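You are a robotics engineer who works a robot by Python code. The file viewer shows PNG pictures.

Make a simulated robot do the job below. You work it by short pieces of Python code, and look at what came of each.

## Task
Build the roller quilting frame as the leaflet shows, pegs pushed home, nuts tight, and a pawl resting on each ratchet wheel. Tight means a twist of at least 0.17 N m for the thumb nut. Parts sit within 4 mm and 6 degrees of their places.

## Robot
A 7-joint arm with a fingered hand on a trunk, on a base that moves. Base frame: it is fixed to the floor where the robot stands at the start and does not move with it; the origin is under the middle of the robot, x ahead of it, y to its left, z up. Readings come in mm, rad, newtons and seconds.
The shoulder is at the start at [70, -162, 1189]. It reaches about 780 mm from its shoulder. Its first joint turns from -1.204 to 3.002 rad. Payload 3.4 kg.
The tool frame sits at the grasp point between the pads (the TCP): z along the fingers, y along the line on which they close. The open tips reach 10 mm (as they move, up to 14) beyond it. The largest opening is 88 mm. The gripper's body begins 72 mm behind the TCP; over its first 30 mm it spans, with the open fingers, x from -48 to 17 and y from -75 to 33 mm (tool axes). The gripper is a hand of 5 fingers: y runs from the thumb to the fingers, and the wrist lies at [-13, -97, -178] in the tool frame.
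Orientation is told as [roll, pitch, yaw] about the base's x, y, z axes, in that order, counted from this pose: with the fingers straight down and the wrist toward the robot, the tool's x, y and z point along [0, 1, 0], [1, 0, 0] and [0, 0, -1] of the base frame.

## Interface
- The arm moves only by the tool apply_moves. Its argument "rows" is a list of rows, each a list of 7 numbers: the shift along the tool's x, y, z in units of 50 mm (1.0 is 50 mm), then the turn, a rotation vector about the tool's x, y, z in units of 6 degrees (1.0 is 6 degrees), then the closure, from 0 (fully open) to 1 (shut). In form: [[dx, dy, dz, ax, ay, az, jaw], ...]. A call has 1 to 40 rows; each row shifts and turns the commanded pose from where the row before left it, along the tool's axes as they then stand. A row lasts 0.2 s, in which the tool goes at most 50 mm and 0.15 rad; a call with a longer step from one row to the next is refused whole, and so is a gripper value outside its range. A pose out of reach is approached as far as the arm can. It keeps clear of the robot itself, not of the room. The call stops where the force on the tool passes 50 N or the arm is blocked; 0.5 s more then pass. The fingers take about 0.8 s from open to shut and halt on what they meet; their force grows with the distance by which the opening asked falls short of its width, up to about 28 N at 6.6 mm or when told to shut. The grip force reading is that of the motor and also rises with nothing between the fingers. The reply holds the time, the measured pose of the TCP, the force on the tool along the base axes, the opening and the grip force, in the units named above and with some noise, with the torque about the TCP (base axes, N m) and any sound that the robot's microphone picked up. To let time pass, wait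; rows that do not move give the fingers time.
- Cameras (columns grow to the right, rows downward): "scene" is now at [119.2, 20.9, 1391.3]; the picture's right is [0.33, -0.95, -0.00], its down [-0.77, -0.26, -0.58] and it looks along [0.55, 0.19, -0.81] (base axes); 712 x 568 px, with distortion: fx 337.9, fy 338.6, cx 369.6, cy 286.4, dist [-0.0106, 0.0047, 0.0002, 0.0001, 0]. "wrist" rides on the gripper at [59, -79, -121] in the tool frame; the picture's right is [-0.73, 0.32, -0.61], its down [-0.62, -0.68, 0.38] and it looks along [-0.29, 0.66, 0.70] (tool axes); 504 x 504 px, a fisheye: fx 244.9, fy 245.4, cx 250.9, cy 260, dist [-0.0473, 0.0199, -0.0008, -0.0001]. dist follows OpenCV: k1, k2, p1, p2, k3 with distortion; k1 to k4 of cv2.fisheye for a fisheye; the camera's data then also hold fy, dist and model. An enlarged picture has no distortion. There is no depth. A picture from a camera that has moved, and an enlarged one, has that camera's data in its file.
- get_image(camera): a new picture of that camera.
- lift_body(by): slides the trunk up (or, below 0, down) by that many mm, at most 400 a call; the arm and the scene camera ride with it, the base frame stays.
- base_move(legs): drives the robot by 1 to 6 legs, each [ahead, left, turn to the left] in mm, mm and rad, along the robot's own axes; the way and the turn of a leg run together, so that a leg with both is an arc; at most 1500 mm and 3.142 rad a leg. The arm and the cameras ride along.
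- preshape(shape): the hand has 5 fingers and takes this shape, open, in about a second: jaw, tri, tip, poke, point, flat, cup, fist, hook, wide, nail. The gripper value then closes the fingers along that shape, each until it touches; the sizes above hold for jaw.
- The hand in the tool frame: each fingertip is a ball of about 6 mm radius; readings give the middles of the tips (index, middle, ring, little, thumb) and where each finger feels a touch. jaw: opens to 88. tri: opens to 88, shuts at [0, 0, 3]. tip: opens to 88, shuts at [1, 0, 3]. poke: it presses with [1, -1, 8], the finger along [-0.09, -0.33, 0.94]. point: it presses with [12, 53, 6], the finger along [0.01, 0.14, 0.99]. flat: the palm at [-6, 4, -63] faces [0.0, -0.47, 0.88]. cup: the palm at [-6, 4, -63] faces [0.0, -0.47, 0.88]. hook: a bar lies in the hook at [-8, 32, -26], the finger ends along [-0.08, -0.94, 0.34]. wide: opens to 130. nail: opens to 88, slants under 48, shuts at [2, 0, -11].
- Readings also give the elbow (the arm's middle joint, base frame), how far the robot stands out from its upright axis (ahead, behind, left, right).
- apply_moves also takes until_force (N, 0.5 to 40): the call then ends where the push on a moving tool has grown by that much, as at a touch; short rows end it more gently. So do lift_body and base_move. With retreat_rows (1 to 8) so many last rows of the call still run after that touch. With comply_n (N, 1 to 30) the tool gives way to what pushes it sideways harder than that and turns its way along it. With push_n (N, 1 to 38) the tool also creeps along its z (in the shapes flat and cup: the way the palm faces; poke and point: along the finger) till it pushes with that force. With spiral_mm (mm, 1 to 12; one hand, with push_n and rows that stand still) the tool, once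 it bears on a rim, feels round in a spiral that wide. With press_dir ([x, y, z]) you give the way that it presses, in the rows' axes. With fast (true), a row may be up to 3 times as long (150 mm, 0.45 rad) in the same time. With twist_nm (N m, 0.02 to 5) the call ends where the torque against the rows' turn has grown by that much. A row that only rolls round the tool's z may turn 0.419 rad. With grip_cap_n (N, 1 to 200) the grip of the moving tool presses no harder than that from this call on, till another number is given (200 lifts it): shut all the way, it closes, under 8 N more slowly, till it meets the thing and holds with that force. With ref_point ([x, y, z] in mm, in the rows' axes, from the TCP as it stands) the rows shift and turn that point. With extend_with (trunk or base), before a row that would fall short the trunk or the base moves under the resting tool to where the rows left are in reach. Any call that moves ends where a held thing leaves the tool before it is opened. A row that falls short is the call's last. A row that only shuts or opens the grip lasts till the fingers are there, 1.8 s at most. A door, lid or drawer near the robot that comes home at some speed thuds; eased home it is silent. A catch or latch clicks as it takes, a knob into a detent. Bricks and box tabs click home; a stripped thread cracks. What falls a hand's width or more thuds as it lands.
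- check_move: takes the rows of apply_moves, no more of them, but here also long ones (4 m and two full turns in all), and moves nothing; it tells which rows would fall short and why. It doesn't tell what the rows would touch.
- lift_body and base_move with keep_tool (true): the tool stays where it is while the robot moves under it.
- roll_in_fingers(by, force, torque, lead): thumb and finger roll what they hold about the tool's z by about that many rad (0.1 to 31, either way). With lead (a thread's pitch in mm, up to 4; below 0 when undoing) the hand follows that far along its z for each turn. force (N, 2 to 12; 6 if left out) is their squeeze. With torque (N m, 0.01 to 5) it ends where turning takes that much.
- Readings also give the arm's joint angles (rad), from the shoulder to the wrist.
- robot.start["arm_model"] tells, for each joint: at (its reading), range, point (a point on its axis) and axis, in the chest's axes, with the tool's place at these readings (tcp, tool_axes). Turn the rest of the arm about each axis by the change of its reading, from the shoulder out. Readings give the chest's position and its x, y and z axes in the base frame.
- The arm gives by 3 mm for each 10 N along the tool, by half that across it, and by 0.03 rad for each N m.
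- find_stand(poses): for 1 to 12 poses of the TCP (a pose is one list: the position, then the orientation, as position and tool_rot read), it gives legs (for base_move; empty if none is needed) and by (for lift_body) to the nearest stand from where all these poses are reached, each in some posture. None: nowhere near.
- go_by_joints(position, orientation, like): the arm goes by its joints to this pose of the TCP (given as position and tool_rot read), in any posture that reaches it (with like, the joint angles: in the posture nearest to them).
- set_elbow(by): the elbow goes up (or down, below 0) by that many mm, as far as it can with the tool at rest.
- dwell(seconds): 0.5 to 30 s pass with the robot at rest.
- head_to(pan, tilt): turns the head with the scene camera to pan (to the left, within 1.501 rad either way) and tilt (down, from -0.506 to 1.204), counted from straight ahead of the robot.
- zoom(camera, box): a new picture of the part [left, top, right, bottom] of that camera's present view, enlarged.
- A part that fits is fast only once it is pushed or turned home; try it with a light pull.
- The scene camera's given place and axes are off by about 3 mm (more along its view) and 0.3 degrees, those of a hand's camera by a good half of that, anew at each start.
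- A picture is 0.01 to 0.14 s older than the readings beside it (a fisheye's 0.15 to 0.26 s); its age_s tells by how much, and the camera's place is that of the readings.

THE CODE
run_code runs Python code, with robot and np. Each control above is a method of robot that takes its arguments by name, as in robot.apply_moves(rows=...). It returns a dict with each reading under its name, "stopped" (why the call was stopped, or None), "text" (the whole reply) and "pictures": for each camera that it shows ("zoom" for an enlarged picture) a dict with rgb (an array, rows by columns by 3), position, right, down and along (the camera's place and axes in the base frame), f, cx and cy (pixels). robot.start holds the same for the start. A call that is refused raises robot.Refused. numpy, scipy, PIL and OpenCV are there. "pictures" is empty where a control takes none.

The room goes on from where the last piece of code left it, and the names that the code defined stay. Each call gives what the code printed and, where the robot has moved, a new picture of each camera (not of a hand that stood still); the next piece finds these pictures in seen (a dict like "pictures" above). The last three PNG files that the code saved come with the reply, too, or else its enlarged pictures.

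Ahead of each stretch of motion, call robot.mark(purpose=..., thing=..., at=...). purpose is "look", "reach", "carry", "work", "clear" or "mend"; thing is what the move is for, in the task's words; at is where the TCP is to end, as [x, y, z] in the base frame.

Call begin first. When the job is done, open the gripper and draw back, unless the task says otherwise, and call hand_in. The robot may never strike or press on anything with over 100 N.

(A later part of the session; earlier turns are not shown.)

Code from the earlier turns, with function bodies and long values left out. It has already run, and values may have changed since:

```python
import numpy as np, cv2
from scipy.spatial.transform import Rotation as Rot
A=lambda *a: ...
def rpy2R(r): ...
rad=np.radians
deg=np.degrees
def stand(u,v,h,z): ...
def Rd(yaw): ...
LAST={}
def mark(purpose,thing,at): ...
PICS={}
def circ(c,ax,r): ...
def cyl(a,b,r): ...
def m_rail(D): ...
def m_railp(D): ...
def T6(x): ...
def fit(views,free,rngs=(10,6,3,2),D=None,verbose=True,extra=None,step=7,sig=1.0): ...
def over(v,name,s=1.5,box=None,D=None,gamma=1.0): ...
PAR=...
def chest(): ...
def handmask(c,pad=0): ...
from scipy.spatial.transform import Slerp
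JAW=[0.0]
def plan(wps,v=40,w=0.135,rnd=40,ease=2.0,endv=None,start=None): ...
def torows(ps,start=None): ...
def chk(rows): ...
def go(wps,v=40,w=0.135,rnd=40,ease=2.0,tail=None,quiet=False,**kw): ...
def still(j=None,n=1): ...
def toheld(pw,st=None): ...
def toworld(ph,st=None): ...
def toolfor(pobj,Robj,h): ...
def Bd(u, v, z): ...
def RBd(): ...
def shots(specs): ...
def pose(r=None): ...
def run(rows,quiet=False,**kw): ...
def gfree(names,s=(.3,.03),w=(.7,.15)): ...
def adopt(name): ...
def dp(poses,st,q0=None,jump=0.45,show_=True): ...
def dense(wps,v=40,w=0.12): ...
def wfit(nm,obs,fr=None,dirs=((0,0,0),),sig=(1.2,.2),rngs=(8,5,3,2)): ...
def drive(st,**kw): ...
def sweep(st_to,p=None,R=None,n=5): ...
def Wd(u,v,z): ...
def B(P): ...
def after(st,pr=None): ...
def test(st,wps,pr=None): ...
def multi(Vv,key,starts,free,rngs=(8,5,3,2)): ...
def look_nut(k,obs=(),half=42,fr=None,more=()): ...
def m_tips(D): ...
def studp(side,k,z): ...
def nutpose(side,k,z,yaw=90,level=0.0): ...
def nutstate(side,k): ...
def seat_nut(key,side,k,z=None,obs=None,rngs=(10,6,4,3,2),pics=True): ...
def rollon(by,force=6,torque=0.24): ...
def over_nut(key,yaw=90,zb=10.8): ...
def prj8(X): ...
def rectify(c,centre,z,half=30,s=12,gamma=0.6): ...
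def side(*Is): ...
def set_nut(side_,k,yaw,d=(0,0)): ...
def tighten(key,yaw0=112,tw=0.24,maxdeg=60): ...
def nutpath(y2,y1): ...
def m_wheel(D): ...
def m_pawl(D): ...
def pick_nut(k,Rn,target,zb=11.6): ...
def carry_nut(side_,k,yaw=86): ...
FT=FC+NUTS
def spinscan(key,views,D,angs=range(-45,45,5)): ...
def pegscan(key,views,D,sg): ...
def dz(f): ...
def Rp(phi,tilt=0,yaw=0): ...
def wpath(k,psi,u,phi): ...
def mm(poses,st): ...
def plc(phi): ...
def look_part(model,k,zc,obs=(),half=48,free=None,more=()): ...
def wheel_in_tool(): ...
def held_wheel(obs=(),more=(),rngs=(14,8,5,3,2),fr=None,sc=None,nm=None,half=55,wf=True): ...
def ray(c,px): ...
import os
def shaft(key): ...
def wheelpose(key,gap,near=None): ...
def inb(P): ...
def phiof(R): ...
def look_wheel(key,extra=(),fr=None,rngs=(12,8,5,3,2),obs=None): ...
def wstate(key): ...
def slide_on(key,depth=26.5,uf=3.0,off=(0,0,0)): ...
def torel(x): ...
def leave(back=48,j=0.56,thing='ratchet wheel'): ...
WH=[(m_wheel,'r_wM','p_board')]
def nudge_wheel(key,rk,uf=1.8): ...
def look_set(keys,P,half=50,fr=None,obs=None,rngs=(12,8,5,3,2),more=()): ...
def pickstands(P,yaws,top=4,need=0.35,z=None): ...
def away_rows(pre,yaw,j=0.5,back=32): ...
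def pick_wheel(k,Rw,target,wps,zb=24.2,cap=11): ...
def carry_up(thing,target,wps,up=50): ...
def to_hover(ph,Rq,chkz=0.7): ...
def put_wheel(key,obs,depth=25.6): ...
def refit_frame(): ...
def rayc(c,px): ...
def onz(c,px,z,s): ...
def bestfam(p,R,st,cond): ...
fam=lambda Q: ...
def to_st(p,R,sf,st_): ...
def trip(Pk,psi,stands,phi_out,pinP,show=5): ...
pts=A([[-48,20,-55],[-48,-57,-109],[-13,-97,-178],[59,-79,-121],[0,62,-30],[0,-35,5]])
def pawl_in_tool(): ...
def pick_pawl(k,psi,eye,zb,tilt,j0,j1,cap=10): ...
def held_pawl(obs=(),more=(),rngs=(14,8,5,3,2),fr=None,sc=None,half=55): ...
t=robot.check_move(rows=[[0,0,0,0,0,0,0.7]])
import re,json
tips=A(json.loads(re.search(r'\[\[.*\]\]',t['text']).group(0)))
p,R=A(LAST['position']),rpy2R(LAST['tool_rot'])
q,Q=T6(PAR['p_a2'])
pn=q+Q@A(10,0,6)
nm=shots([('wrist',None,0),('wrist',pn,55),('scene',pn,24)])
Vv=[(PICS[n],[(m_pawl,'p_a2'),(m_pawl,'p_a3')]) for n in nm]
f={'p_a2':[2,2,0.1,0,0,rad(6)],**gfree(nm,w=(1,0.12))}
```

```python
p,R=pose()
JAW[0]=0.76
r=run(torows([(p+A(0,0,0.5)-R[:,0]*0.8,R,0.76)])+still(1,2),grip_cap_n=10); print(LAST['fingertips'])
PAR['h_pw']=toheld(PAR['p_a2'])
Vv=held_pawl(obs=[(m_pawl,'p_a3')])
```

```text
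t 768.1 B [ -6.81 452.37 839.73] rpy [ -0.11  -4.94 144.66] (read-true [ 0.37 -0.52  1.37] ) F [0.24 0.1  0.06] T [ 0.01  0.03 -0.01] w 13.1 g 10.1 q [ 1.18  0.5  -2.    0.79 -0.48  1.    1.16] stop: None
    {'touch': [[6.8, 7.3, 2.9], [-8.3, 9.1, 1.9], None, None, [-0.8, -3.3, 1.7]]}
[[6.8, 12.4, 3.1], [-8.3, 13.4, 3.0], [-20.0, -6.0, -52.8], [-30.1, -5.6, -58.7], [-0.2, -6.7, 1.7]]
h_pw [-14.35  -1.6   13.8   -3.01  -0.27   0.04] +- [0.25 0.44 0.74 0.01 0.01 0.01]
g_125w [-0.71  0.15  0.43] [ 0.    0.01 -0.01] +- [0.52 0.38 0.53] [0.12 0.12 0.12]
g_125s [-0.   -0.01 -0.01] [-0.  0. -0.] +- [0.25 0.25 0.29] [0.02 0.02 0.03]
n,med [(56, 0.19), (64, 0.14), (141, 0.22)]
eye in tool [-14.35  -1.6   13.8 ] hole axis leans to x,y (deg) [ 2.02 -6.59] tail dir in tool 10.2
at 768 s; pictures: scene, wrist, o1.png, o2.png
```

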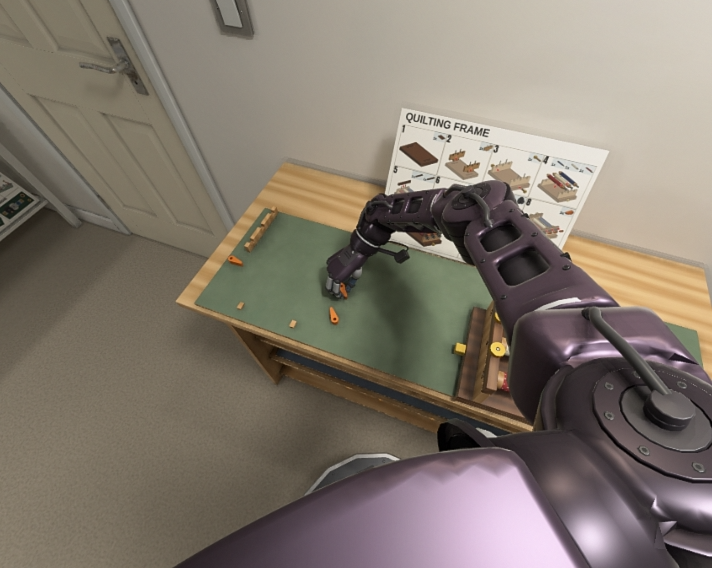

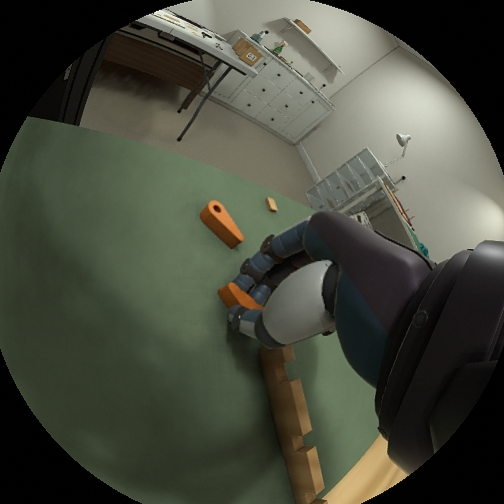

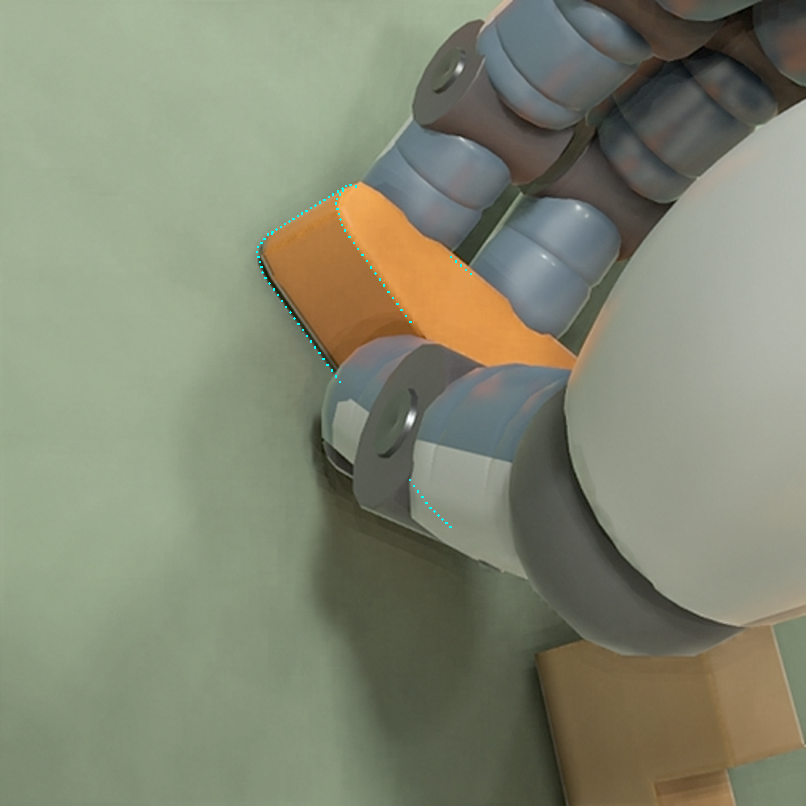

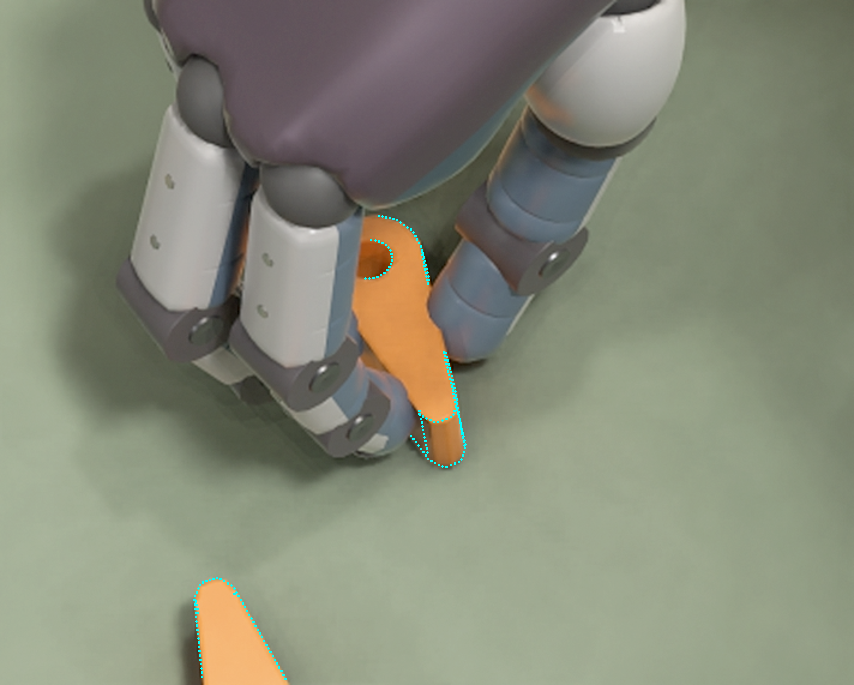

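```python
def pinP(i):
    "outer tip of pin i (0 near, 1 middle, 2 far) and the rail's frame"
    q,Q=T6(PAR['r_rail1']); pb,Rb=T6(PAR['p_board'])
    loc=A(PAR['pin'][0]+66*(i-1),-(PAR['rail'][1]/2+PAR['pin'][2]),PAR['pin'][1])
    return pb+Rb@(q+Q@loc),Rb@Q
print([inb(pinP(i)[0]) for i in range(3)]); dz(m_railp)
p,R=pose()
mark('carry','pawl',Bd(90,-146,89))
go([(p+A(0,0,35),R,1)],v=12,tail=still(1,1)); print(LAST['fingertips'])
Vv=held_pawl(obs=[(m_pawl,'p_a3')])
```

```text
[array([ -39.78, -154.48,   75.53]), array([  26.22, -153.82,   75.4 ]), array([  92.21, -153.15,   75.27])]
== m_railp (D)
m_rail D (1) <unp> =>E, S; D 'rail' [] <unp> =>w, t; =>h, hr; D 'upright' [] 5 [] =>sp, D; 'pin' [] <unp> =>px, pz; =>pl, pr; (-1, 0, 1) <for> =>k; A px k sp * + t <unary negative> 2 / pz (3) A px k sp * + t <unary negative> 2 / pl - pz (3) =>b, a; E cyl a b A 0 1.5 0 (3) + pr (3) circ a (0, 1, 0) pr (3) l2 += =>E, S; .append 'y' a b pr t4 (1) ; ; E S t2 RET
t 769.6 B [ -7.27 452.74 875.3 ] rpy [ -0.1   -4.94 144.65] (read-true [0.94 0.11 0.2 ] ) F [ 0.72 -0.46  0.3 ] T [ 0.02 -0.02  0.  ] w 13.1 g 10.1 q [ 1.28  0.58 -2.03  0.97 -0.51  0.96  1.25] stop: None
    {'touch': [[7.0, 7.4, 1.8], [-7.9, 9.3, 1.8], None, None, [-0.5, -2.9, 1.6]]}
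[[6.8, 12.4, 3.1], [-8.3, 13.4, 3.0], [-21.2, -4.7, -53.7], [-30.5, -4.8, -58.1], [-0.2, -6.7, 1.7]]
h_pw [-15.08  -0.49  14.09  -3.06  -0.25   0.  ] +- [0.26 0.45 0.74 0.01 0.01 0.01]
g_126w [ 0.52 -0.75 -0.87] [-0.04 -0.04  0.05] +- [0.43 0.38 0.6 ] [0.12 0.12 0.12]
g_126s [-0.02 -0.24 -0.11] [-0.03  0.01 -0.01] +- [0.29 0.26 0.29] [0.02 0.03 0.03]
n,med [(47, 0.17), (105, 0.22), (96, 0.49)]
eye in tool [-15.08  -0.49  14.09] hole axis leans to x,y (deg) [ 0.54 -4.29] tail dir in tool 9.5
at 770 s; pictures: scene, wrist, o1.png, o2.png
```

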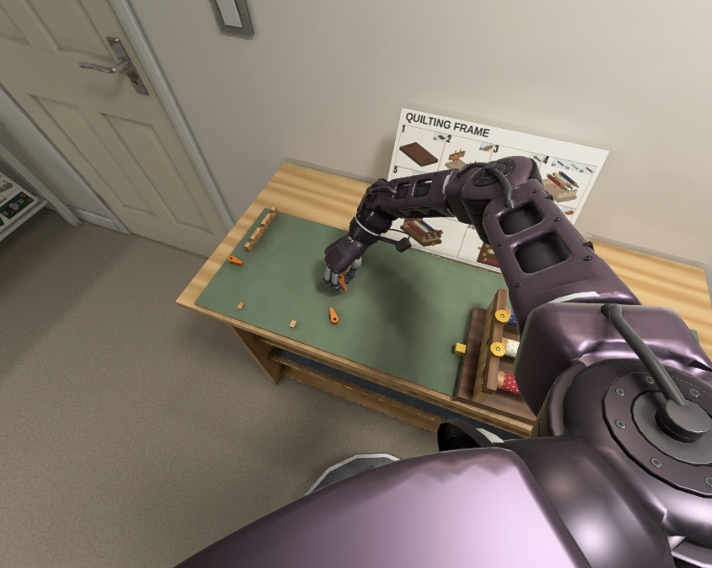

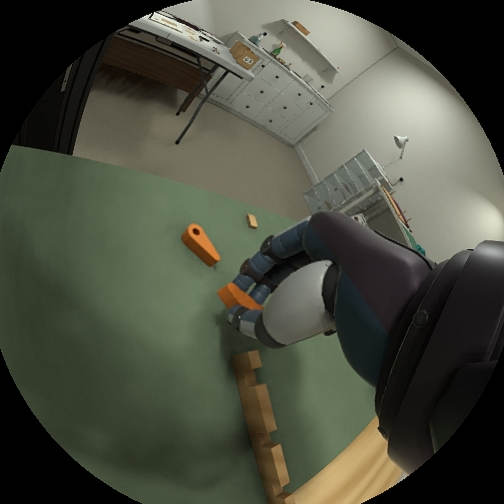

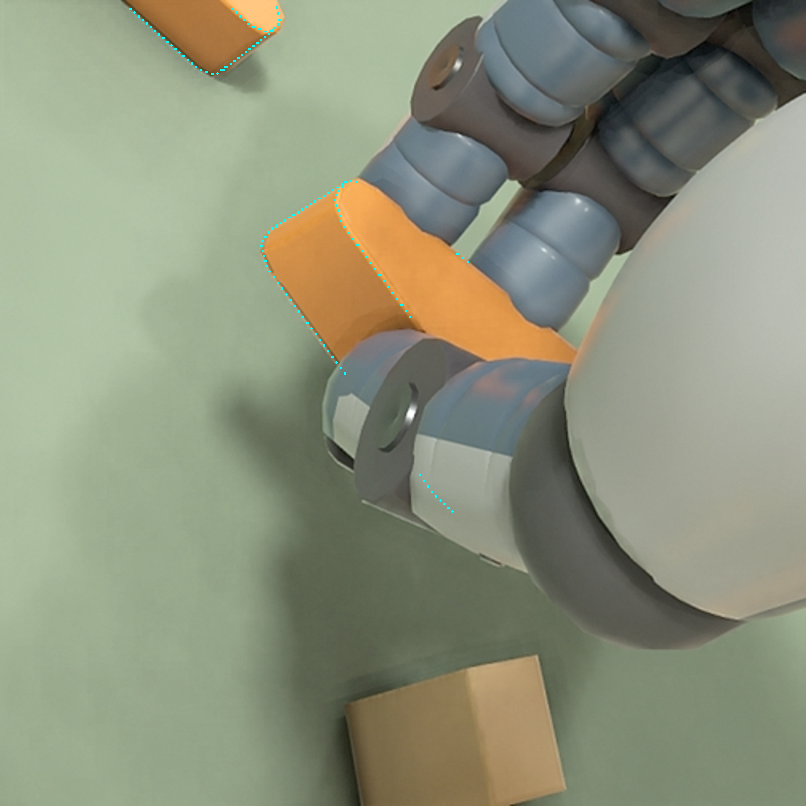

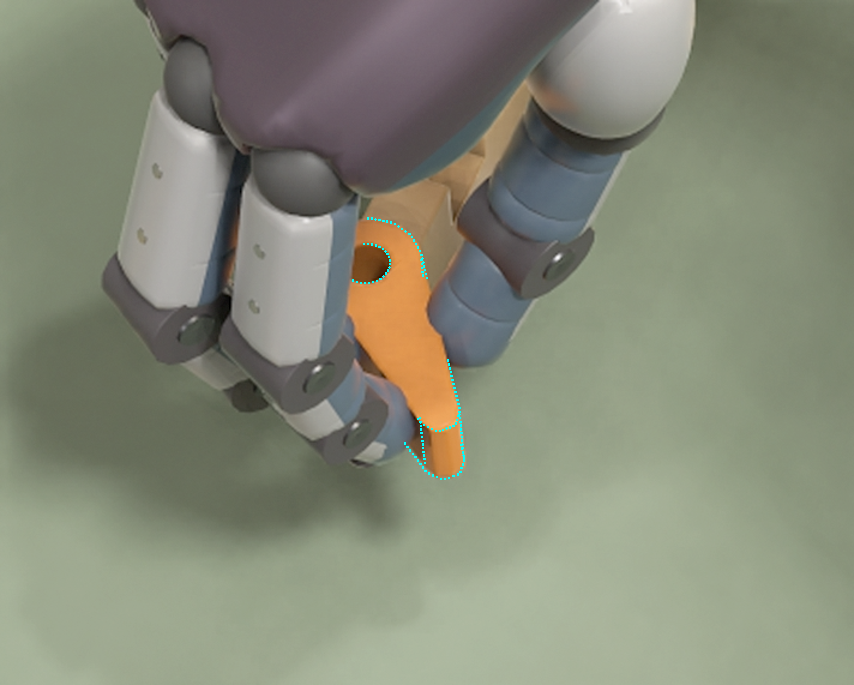

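```python
def m_pin(D):
    L=D['pin'][2]; r=D['pin'][3]
    return [cyl((0,1,0),(0,L,0),r),circ((0,1,0),(0,1,0),r),circ((0,0,0),(0,1,0),r-1.0),circ((0,L,0),(0,1,0),r)],[('y',A(0,1.2,0),A(0,L,0),r*0.97)]
for i,k in enumerate(('r_pinN','r_pinM','r_pinF')): PAR[k]=np.r_[inb(pinP(i)[0])*A(1,0,1)+A(0,-154,0),0,0,0]
PINS=[(m_pin,k,'p_board') for k in ('r_pinN','r_pinM','r_pinF')]
FT2=[(m_rail,)+o[1:] if o[1]=='r_rail1' else o for o in FT]+PINS
def pawlpose(key,gap,alpha):
    "tool pose with the pawl's inner face 'gap' short of the pin's tip, tail raised by alpha from -u"
    tip=Bd(*PAR[key][:3]); Rb=RBd()
    z=-Rb[:,1]; x=Rb@A(-np.cos(rad(alpha)),0,np.sin(rad(alpha)))
    return toolfor(tip+z*gap,np.c_[x,np.cross(z,x),z],PAR['h_pw'])
ph,Rq=pawlpose('r_pinF',25,84); print(inb(ph),phiof(Rq),RBd().T@Rq[:,2])
p,R=pose()
rows=torows(plan([(Wd(-25,440,1020),Rd(130),1)],40,0.12,30,3))
t=chk(rows); print(t[:60])
run(rows); print(LAST['fingertips'])
for st in [(-455,-140,12),(-460,-140,20),(-455,-120,10),(-455,-145,5)]:
    S_=stand(*st,chest()[3])
    path=[(Bd(88,-215,165),Rp(-125,40)),(ph,Rq),(pawlpose('r_pinF',-21,84)[0],Rq)]
    print(st,sweep(S_)[1:],test(S_,path)[:120])
    print(dp(dense([after(S_)]+path,v=60,w=0.2),S_,q0=LAST['joint angles'],show_=False)[0])
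```

```text
[  87.61 -192.94   89.78] -105.49521675137792 [0.07 1.   0.01]
every row is in reach
fingertips at the last pose, as now be
t 771.6 B [ -25.12  440.66 1021.22] rpy [  0.1    0.03 129.96] (read-true [0.08 0.37 0.28] ) F [-0.52  0.93 -0.2 ] T [0.01 0.02 0.  ] w 13.1 g 10.2 q [ 1.81  0.81 -2.25  1.64 -0.72  0.69  1.93] stop: None
    {'touch': [[6.9, 7.3, 1.4], [-7.6, 8.5, 1.6], None, None, [-1.0, -3.3, 1.9]]}
[[6.8, 12.4, 3.1], [-8.3, 13.4, 3.0], [-21.2, -4.7, -53.7], [-30.5, -4.8, -58.1], [-0.2, -6.7, 1.7]]
(-455, -140, 12) [([-446.0, 131.0], [18.0, 322.0, 1021.0]), ([-437.0, 63.0], [46.0, 200.0, 1021.0]), ([-435.0, -5.0], [61.0, 74.0, 1021.0]), ([-441.0, -73.0], [60.0, -51.0, 1021.0]), ([-455.0, -140.0], [46.0, -177.0, 1021.0])] every row is in reach
fingertips at the last pose, as now bent (base frame): [[458.0, 550.0, 955.0], [462.0, 553.0, 941.
0.5939933476821566
(-460, -140, 20) [([-451.0, 130.0], [7.0, 334.0, 1021.0]), ([-444.0, 62.0], [30.0, 226.0, 1021.0]), ([-444.0, -5.0], [44.0, 115.0, 1021.0]), ([-449.0, -73.0], [47.0, 4.0, 1021.0]), ([-460.0, -140.0], [41.0, -107.0, 1021.0])] every row is in reach
fingertips at the last pose, as now bent (base frame): [[511.0, 499.0, 956.0], [515.0, 502.0, 941.
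0.5939933476821566
(-455, -120, 10) [([-446.0, 135.0], [19.0, 323.0, 1021.0]), ([-437.0, 71.0], [48.0, 201.0, 1021.0]), ([-435.0, 7.0], [62.0, 76.0, 1021.0]), ([-441.0, -57.0], [61.0, -50.0, 1021.0]), ([-455.0, -120.0], [44.0, -174.0, 1021.0])] every row is in reach
fingertips at the last pose, as now bent (base frame): [[460.0, 548.0, 955.0], [463.0, 552.0, 941.
0.5939933476821562
(-455, -145, 5) [([-443.0, 130.0], [26.0, 310.0, 1021.0]), ([-431.0, 61.0], [58.0, 174.0, 1021.0]), ([-429.0, -8.0], [71.0, 35.0, 1021.0]), ([-437.0, -78.0], [64.0, -105.0, 1021.0]), ([-455.0, -145.0], [37.0, -242.0, 1021.0])] every row is in reach
fingertips at the last pose, as now bent (base frame): [[406.0, 594.0, 955.0], [409.0, 598.0, 941.
0.5939933476821566
at 772 s; pictures: scene, wrist
```

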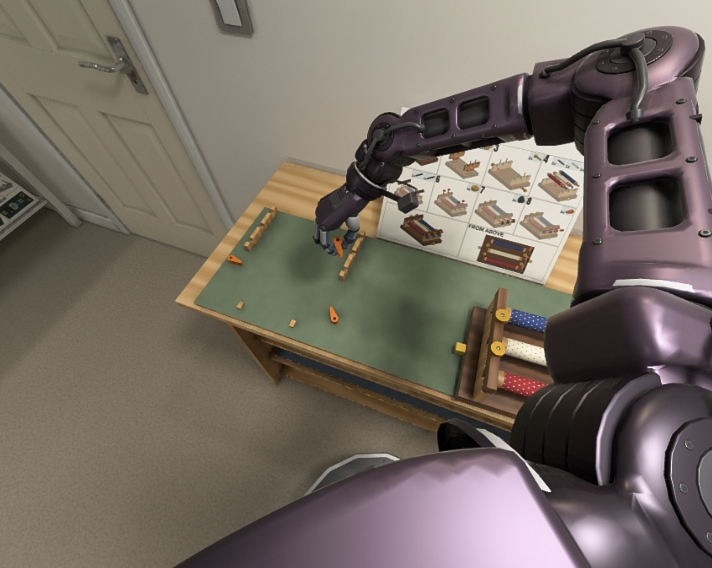

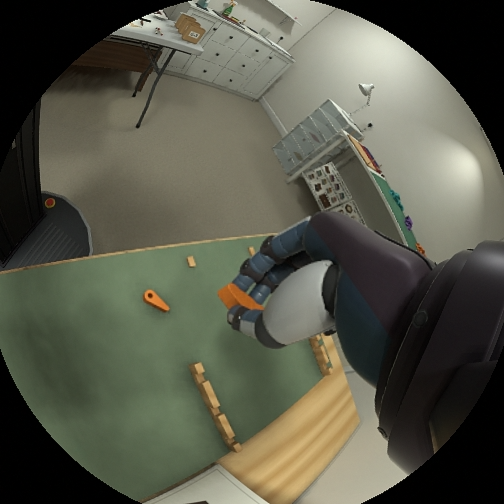

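```python
S_=stand(-468,-138,14,chest()[3])
t=test(S_,path); print(sweep(S_)[1:],t[:50])
if t.startswith('every row'):
    drive(S_)
    refit_frame()
    Vv=held_pawl(obs=FT+WH)
```

```text
[([-450.0, 130.0], [13.0, 325.0, 1021.0]), ([-443.0, 63.0], [38.0, 206.0, 1021.0]), ([-444.0, -5.0], [50.0, 85.0, 1021.0]), ([-452.0, -72.0], [48.0, -36.0, 1021.0]), ([-468.0, -138.0], [33.0, -157.0, 1021.0])] every row is in reach
fingertips at the last pose,
t 774.4 B [  32.82 -157.96 1020.92] rpy [ 0.22 -0.08 98.77] (read-true [-0.23 -0.3  -0.52] ) F [-0.12 -0.08  0.  ] T [-0.   -0.01 -0.02] w 11.3 g 10.1 q [ 1.81  0.81 -2.25  1.64 -0.72  0.69  1.93] stop: None
    {'touch': [[6.7, 9.2, 2.1], [-6.9, 7.2, 2.4], None, None, [-0.8, -3.3, 1.3]]}
stand [-468.06 -139.6  1285.8 ] 14.0
p_board [-42.3    7.29 855.25] rpy [0.   0.   2.94] +- [0.4  0.39 0.24] [0.   0.   0.04]
g_127s [-0.03  0.04 -0.25] [-0.02  0.    0.01] +- [0.29 0.29 0.24] [0.02 0.03 0.03]
g_127w [ 0.43 -0.48  1.31] [ 0.01  0.02 -0.09] +- [0.49 0.51 0.59] [0.09 0.11 0.09]
n,med [(1097, 0.44), (988, 0.52), (529, 0.39)]
h_pw [-15.83   0.18  14.59  -3.08  -0.17   0.02] +- [0.14 0.2  0.31 0.01 0.01 0.01]
g_128w [-0.48 -0.45  1.29] [-0.05  0.01 -0.14] +- [0.13 0.2  0.27] [0.06 0.06 0.06]
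g_128s [-0.01  0.02  0.  ] [ 0. -0.  0.] +- [0.25 0.23 0.28] [0.02 0.02 0.03]
n,med [(807, 0.5), (487, 0.62), (273, 0.31)]
eye in tool [-15.83   0.18  14.59] hole axis leans to x,y (deg) [ 0.85 -2.96] tail dir in tool 6.3
at 774 s; pictures: scene, wrist, o3.png, o1.png, o2.png
```

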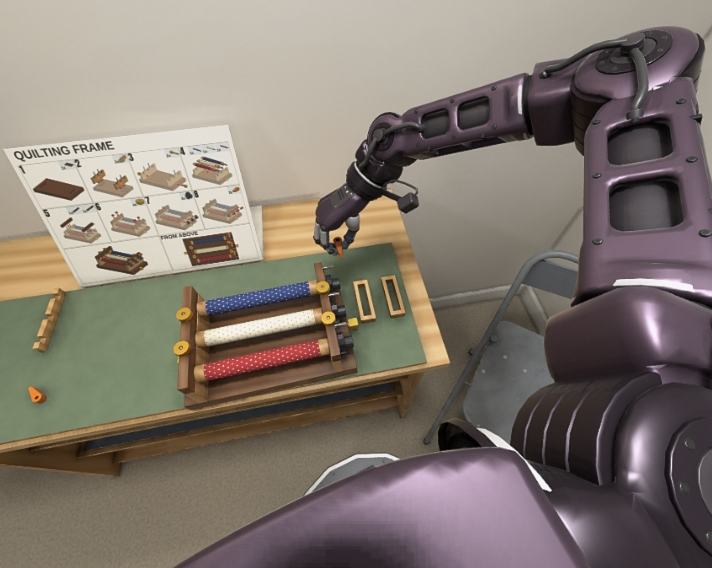

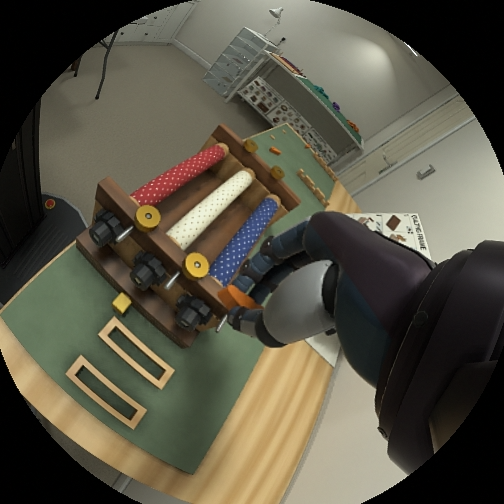

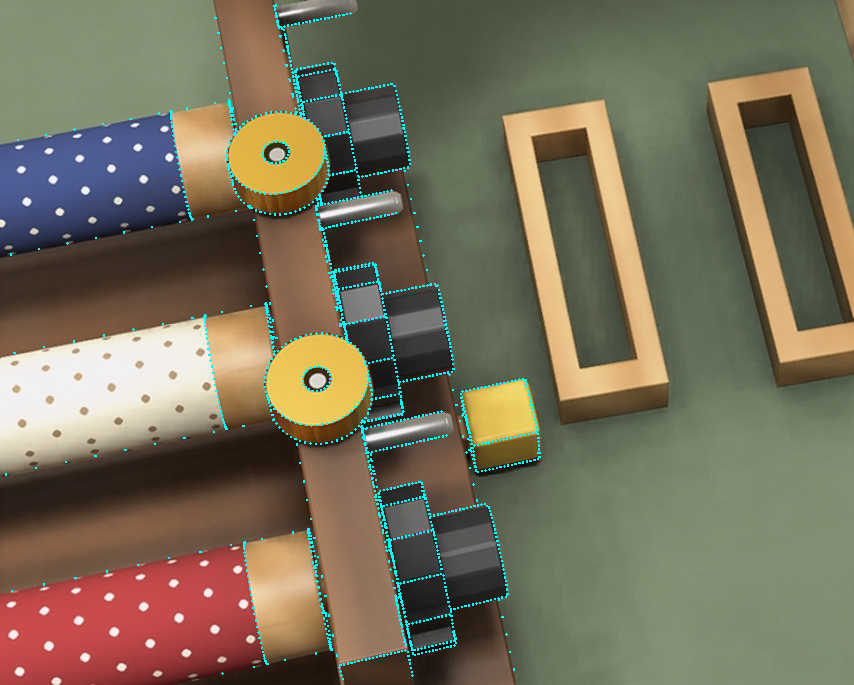

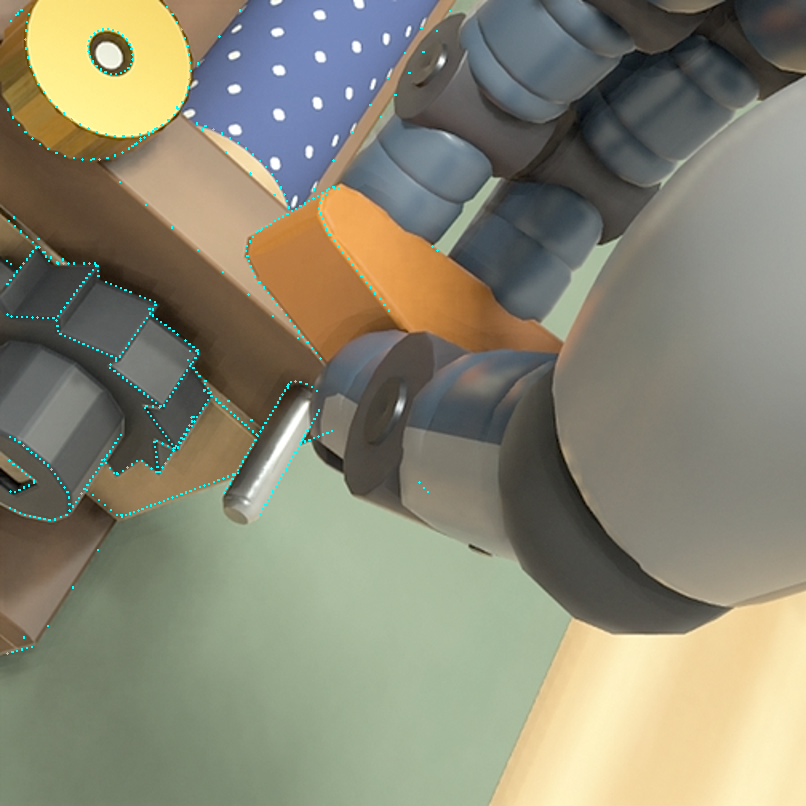

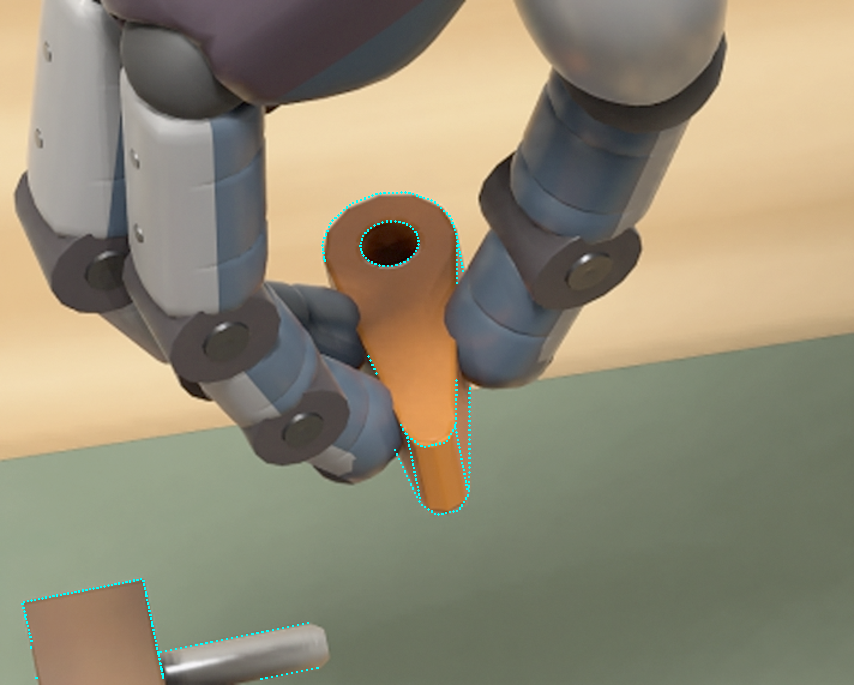

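```python
nm=shots([('wrist',None,0),('wrist',Bd(92,-143,75),30),('wrist',Bd(26,-143,75),30),('wrist',Bd(-40,-143,75),30),('scene',Bd(60,-143,75),30),('scene',Bd(-10,-143,75),30),('scene',Bd(0,-140,45),70),('wrist',Bd(0,-140,60),120)])
for k in nm: handmask(PICS[k],0)
wfit(nm,FT+WH)
Vv=[(PICS[n],FT2+WH,[(m_pawl,'h_pw','held')]) for n in nm]
fit(Vv,{'p_board':[1,1,0.2,0,0,rad(0.3)],'r_rail1':[0.5,1,0.3,rad(0.5),rad(0.2),rad(0.5)],**{k:[1,1,1,0,0,0] for k in('r_pinN','r_pinM','r_pinF')},**gfree(nm,w=(1,0.15))},rngs=(8,5,3,2),step=4)
adopt(nm[0])
side(over(Vv[1],'t',s=1.1),over(Vv[2],'t',s=1.1),over(Vv[3],'t',s=1.1)).save('o1.png'); os.remove('t.png'); over(Vv[4],'o2',s=1.3)
print(PAR['pin'])
```

```text
p_board [-41.73   7.39 855.11] rpy [0.   0.   2.93] +- [0.34 0.35 0.18] [0.   0.   0.03]
r_rail1 [  -0.05 -124.27   58.45   -0.      0.      0.01] +- [0.11 0.07 0.13 0.   0.   0.  ]
r_pinN [ -39.9  -154.69   75.35    0.      0.      0.  ] +- [0.05 0.06 0.11 0.   0.   0.  ]
r_pinM [  26.11 -153.95   75.34    0.      0.      0.  ] +- [0.1  0.05 0.17 0.   0.   0.  ]
r_pinF [  92.49 -153.35   74.72    0.      0.      0.  ] +- [0.1  0.07 0.18 0.   0.   0.  ]
g_129w [ 0.19 -0.43  0.2 ] [ 0.1  -0.14 -0.07] +- [0.34 0.37 0.19] [0.04 0.04 0.04]
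g_129s [-0.06  0.02  0.29] [-0.   -0.01  0.01] +- [0.28 0.28 0.22] [0.02 0.02 0.03]
n,med [(835, 0.48), (422, 0.59), (744, 0.76), (881, 0.61), (849, 0.37), (1172, 0.42), (1335, 0.43), (998, 0.42)]
[26.   16.96 22.    3.02]
at 774 s; pictures: o1.png, o2.png
```

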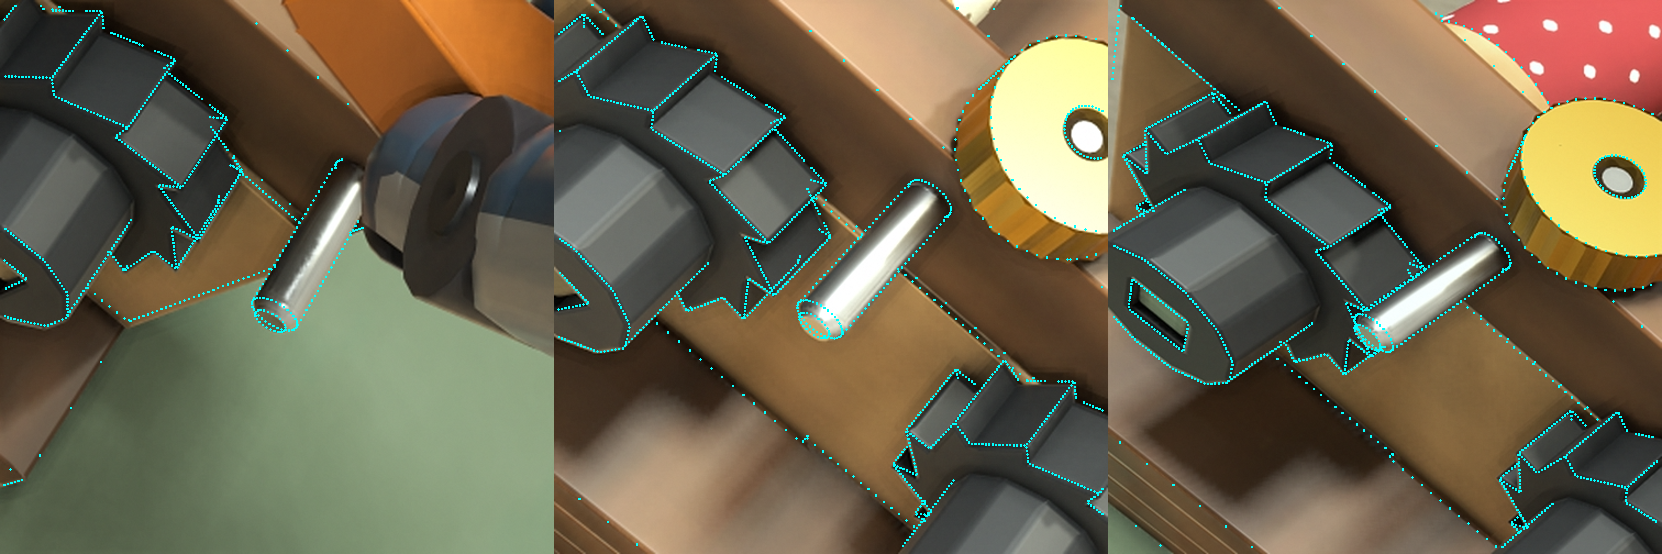

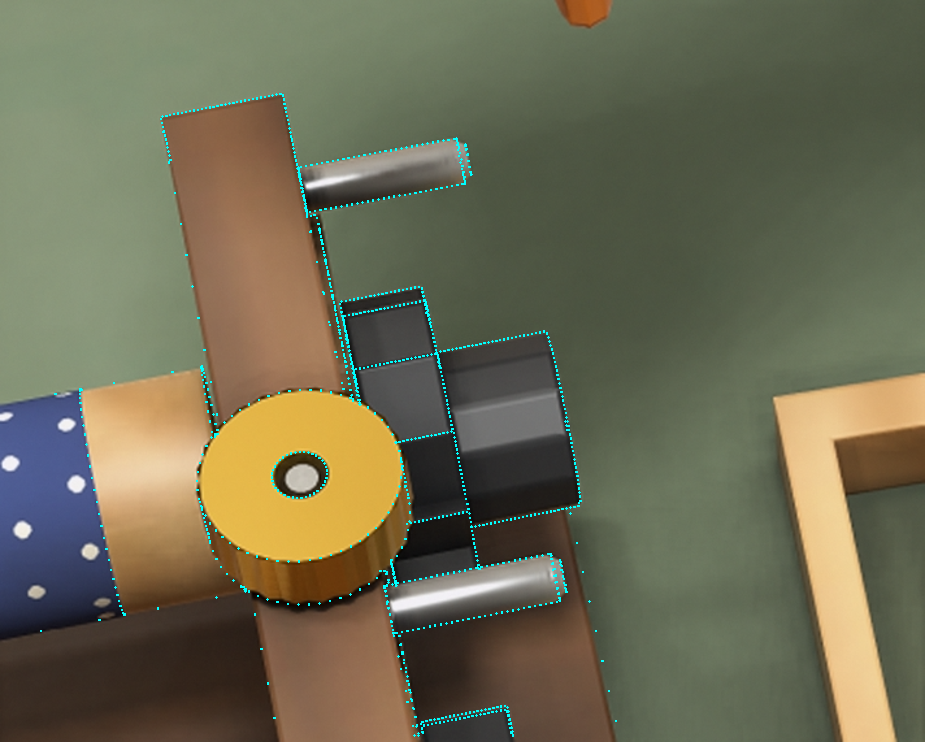

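```python
PAR['r_pinF'][:3]=[92.35,-153.35,75.0]
def pstate(key):
    q,W=T6(toworld(PAR['h_pw'])); tip=Bd(*PAR[key][:3]); Rb=RBd()
    d=Rb.T@(q-tip); ax=Rb.T@(-W[:,2]); x=Rb.T@W[:,0]; al=deg(np.arctan2(x[2],-x[0]))
    print('eye - tip (u,v,z)',d,'axis leans u,z (deg)',deg(ax[[0,2]]),'alpha',round(al,1)); return d,al
def look_pawl(key,rngs=(12,8,5,3,2),obs=None,fr=None,sig=1.5):
    obs=obs or FT2+WH+PW
    q,Q=T6(toworld(PAR['h_pw'])); pn=q+Q@A(10,0,6); tip=Bd(*PAR[key][:3])
    nm=shots([('wrist',None,0),('wrist',pn,48),('scene',(pn+tip)/2,22),('scene',Bd(20,-140,55),62),('wrist',Bd(PAR[key][0]*0.5,-140,60),120)])
    for k in nm: handmask(PICS[k],-2)
    wfit(nm,FT2+WH)
    Vv=[(PICS[n],[(m_pawl,'h_pw','held')]+list(obs)) for n in nm]
    f={'h_pw':[sig,sig,sig,rad(4),rad(4),rad(4)],'p_board':[1,1,0.2,0,0,rad(0.3)],**gfree(nm,w=(1,0.15))}
    if fr: f.update(fr)
    fit(Vv,f,rngs=rngs,step=4)
    adopt(nm[0]); pawl_in_tool(); pstate(key)
    over(Vv[1],'o1',s=1.7,gamma=0.6); over(Vv[2],'o2',s=1.3,gamma=0.7)
    return Vv,nm
PW=[]
ph,Rq=pawlpose('r_pinF',7,82); print(inb(ph),phiof(Rq))
p,R=pose()
Rm=Slerp([0,1],Rot.from_matrix([R,Rq]))([0.62]).as_matrix()[0]
wps=[(Bd(86,-198,135),Rm,1),(ph-RBd()@A(0,16,0),Rq,1),(ph,Rq,1)]
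ps=plan(wps,30,0.14,[30,10],2.5)
print([inb(q_).round(0).tolist() for q_,_,_ in ps])
print([round(min(inb(q_+R_@x)[2] for x in pts)) for q_,R_,_ in ps])
rows=torows(ps)+still(1,2)
t=chk(rows+[[0,0,0.6,0,0,0,1]]); print(len(rows),t[:60])
if t.startswith('every row'):
    run(rows,grip_cap_n=8); print(LAST['fingertips'],LAST['elbow'])
    Vv,nm=look_pawl('r_pinF')
```

```text
[  87.49 -174.67   90.32] -104.2976279738429
[[66.0, -171.0, 166.0], [68.0, -173.0, 164.0], [70.0, -176.0, 161.0], [72.0, -179.0, 157.0], [74.0, -182.0, 153.0], [77.0, -185.0, 150.0], [79.0, -188.0, 146.0], [80.0, -190.0, 142.0], [82.0, -192.0, 138.0], [83.0, -193.0, 134.0], [85.0, -195.0, 127.0], [86.0, -195.0, 120.0], [87.0, -194.0, 112.0], [87.0, -193.0, 104.0], [87.0, -191.0, 97.0], [87.0, -189.0, 93.0], [87.0, -179.0, 90.0], [87.0, -175.0, 90.0]]
[160, 156, 150, 143, 138, 132, 127, 123, 118, 115, 109, 92, 73, 56, 41, 33, 30, 30]
20 every row is in reach
fingertips at the last pose, as now be
t 778.9 B [  55.3  -162.9   945.04] rpy [ 89.86 -14.12   0.  ] (read-true [ 0.21 -0.52 -0.74] ) F [-0.27  0.12  0.14] T [-0.01  0.   -0.01] w 9.4 g 8.3 q [ 0.59  0.83 -1.42  1.22  0.87  0.9   1.53] stop: None
    {'touch': [[6.7, 8.1, 2.8], [-8.3, 8.3, 2.2], None, None, [-2.0, -3.0, 2.2]]}
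[[6.8, 12.4, 3.1], [-8.4, 12.1, 3.2], [-20.9, -2.7, -54.2], [-31.3, -4.4, -59.5], [0.7, -7.4, 2.1]] [507.5, -397.3, 1096.4]
h_pw [-15.86  -0.9   14.86  -3.08  -0.25   0.01] +- [0.11 0.1  0.11 0.01 0.01 0.  ]
p_board [-41.78   7.71 855.08] rpy [0.   0.   2.93] +- [0.37 0.36 0.18] [0.   0.   0.03]
g_130w [ 1.05 -1.9  -0.82] [-0.31 -0.04 -0.2 ] +- [0.36 0.39 0.19] [0.05 0.04 0.06]
g_130s [-0.08  0.14  0.13] [ 0.02 -0.02  0.02] +- [0.28 0.28 0.25] [0.02 0.02 0.03]
n,med [(804, 0.47), (329, 0.64), (595, 0.28), (1386, 0.47), (1144, 0.45)]
eye in tool [-15.86  -0.9   14.86] hole axis leans to x,y (deg) [ 0.48 -3.19] tail dir in tool 9.4
eye - tip (u,v,z) [ 0.19 -9.55 -1.57] axis leans u,z (deg) [-0.05 -0.76] alpha 85.3
at 779 s; pictures: scene, wrist, o1.png, o2.png
```

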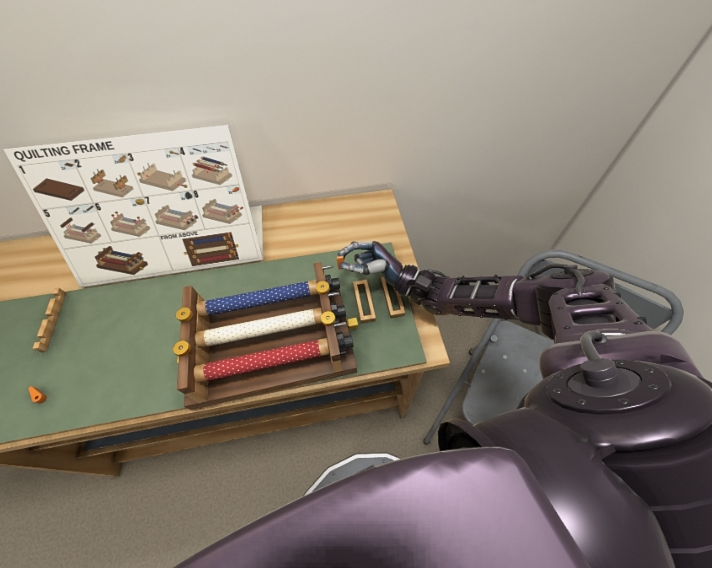

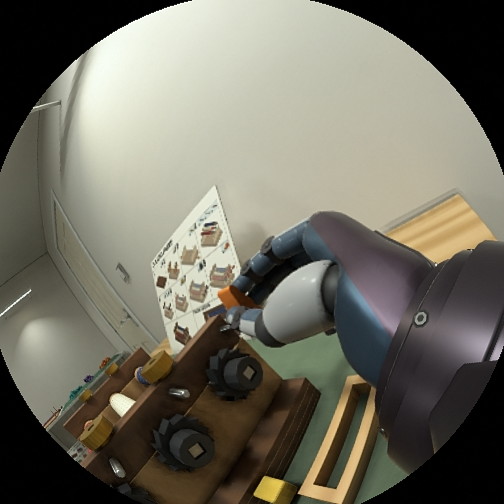

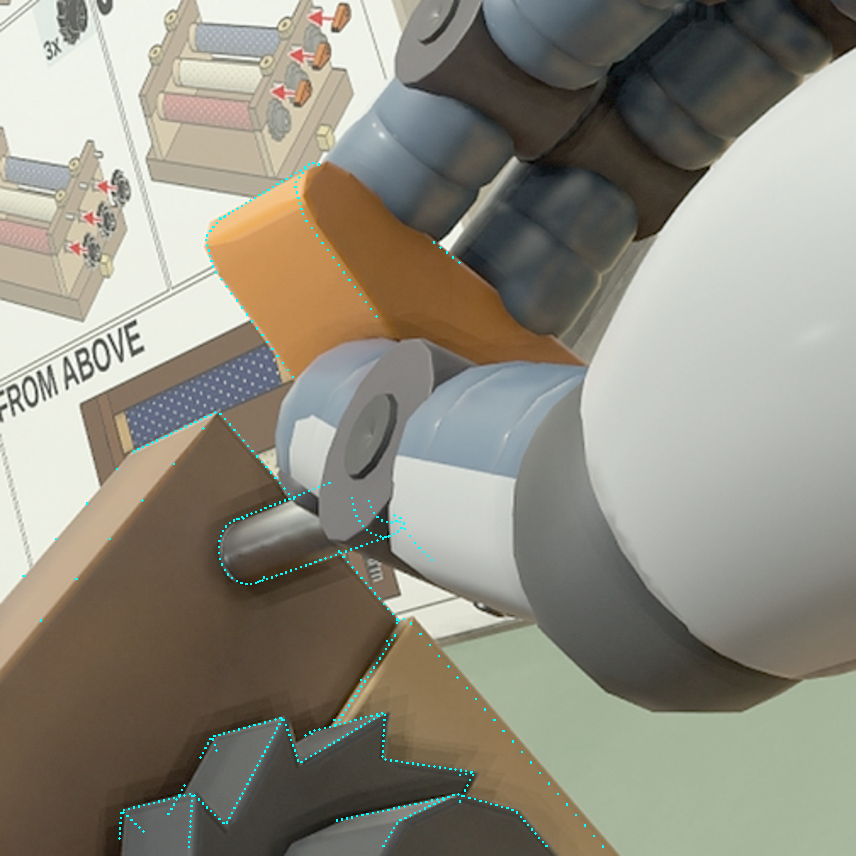

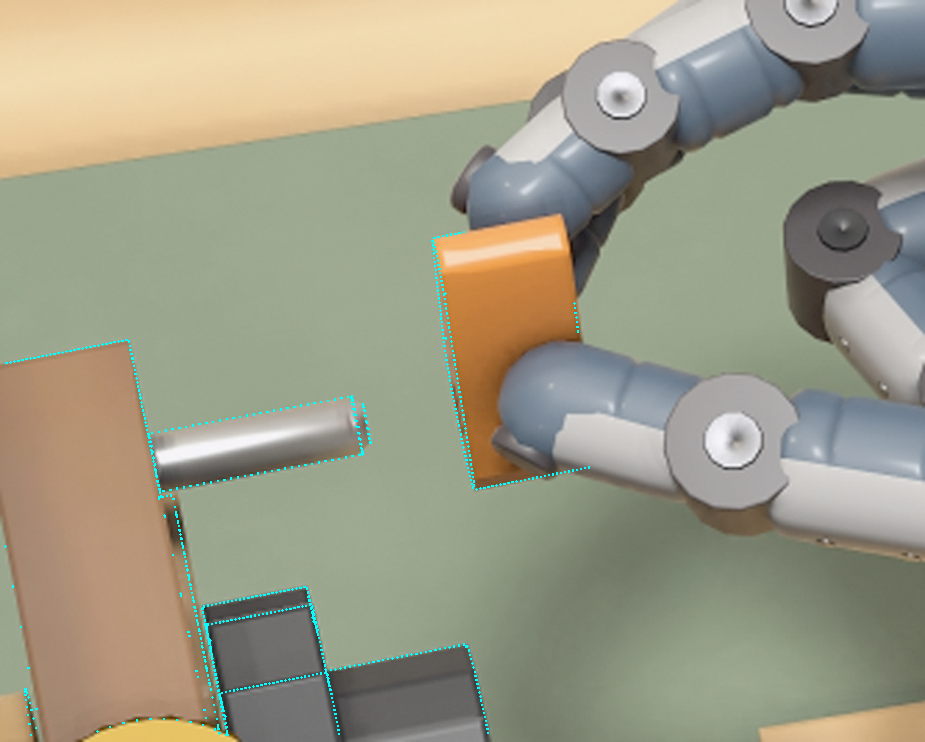

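```python
def slide_pawl(key,alpha,depth=20.6,uf=2.0):
    d,al=pstate(key); g0=-d[1]
    gs=[g for g in np.linspace(g0,2.0,max(2,int(np.ceil((g0-2)/3))+1))[1:]] if g0>2.5 else []
    g1=min(g0,2.0)
    gs+=[g for g in np.arange(g1-1.0,-2.6,-1.1)]
    gs+=[g for g in np.arange(gs[-1]-2.5,-depth+1,-2.5)]+[-depth]
    ps=[(*pawlpose(key,g,alpha),1) for g in gs]
    mark('work','pawl',ps[-1][0])
    r=run(torows(ps)+still(1,1),until_force=uf); print(LAST['fingertips'])
    return r
r=slide_pawl('r_pinF',83)
Vv,nm=look_pawl('r_pinF')
```

```text
eye - tip (u,v,z) [ 0.19 -9.55 -1.57] axis leans u,z (deg) [-0.05 -0.76] alpha 85.3
t 782.1 B [  53.52 -134.75  945.39] rpy [ 90.47 -16.41  -0.35] (read-true [-0.1   1.86 -0.19] ) F [-0.06  0.22  1.8 ] T [ 0.   -0.03  0.02] w 10.5 g 8.4 q [ 0.61  0.76 -1.43  1.2   0.9   0.91  1.44] stop: None
    {'touch': [[7.0, 7.6, 2.5], [-8.0, 8.9, 2.9], None, None, [-1.6, -2.5, 2.2]]}
[[6.5, 12.5, 2.4], [-8.4, 12.1, 3.2], [-20.9, -2.7, -54.2], [-31.3, -4.4, -59.5], [0.7, -7.4, 2.1]]
h_pw [-16.39   0.15  15.94  -3.09  -0.25   0.03] +- [0.09 0.11 0.12 0.01 0.01 0.  ]
p_board [-41.77   7.81 855.06] rpy [0.   0.   2.94] +- [0.37 0.36 0.18] [0.   0.   0.03]
g_131w [ 0.44 -1.81 -1.22] [-0.12 -0.2   0.02] +- [0.36 0.39 0.19] [0.05 0.04 0.06]
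g_131s [-0.04  0.15  0.15] [ 0.02 -0.02  0.01] +- [0.28 0.28 0.25] [0.02 0.02 0.03]
n,med [(752, 0.41), (178, 0.59), (555, 0.41), (1339, 0.51), (1091, 0.46)]
eye in tool [-16.39   0.15  15.94] hole axis leans to x,y (deg) [ 1.13 -2.22] tail dir in tool 9.1
eye - tip (u,v,z) [ 1.14 19.95 -1.48] axis leans u,z (deg) [0.69 0.74] alpha 82.5
at 782 s; pictures: scene, wrist, o1.png, o2.png
```

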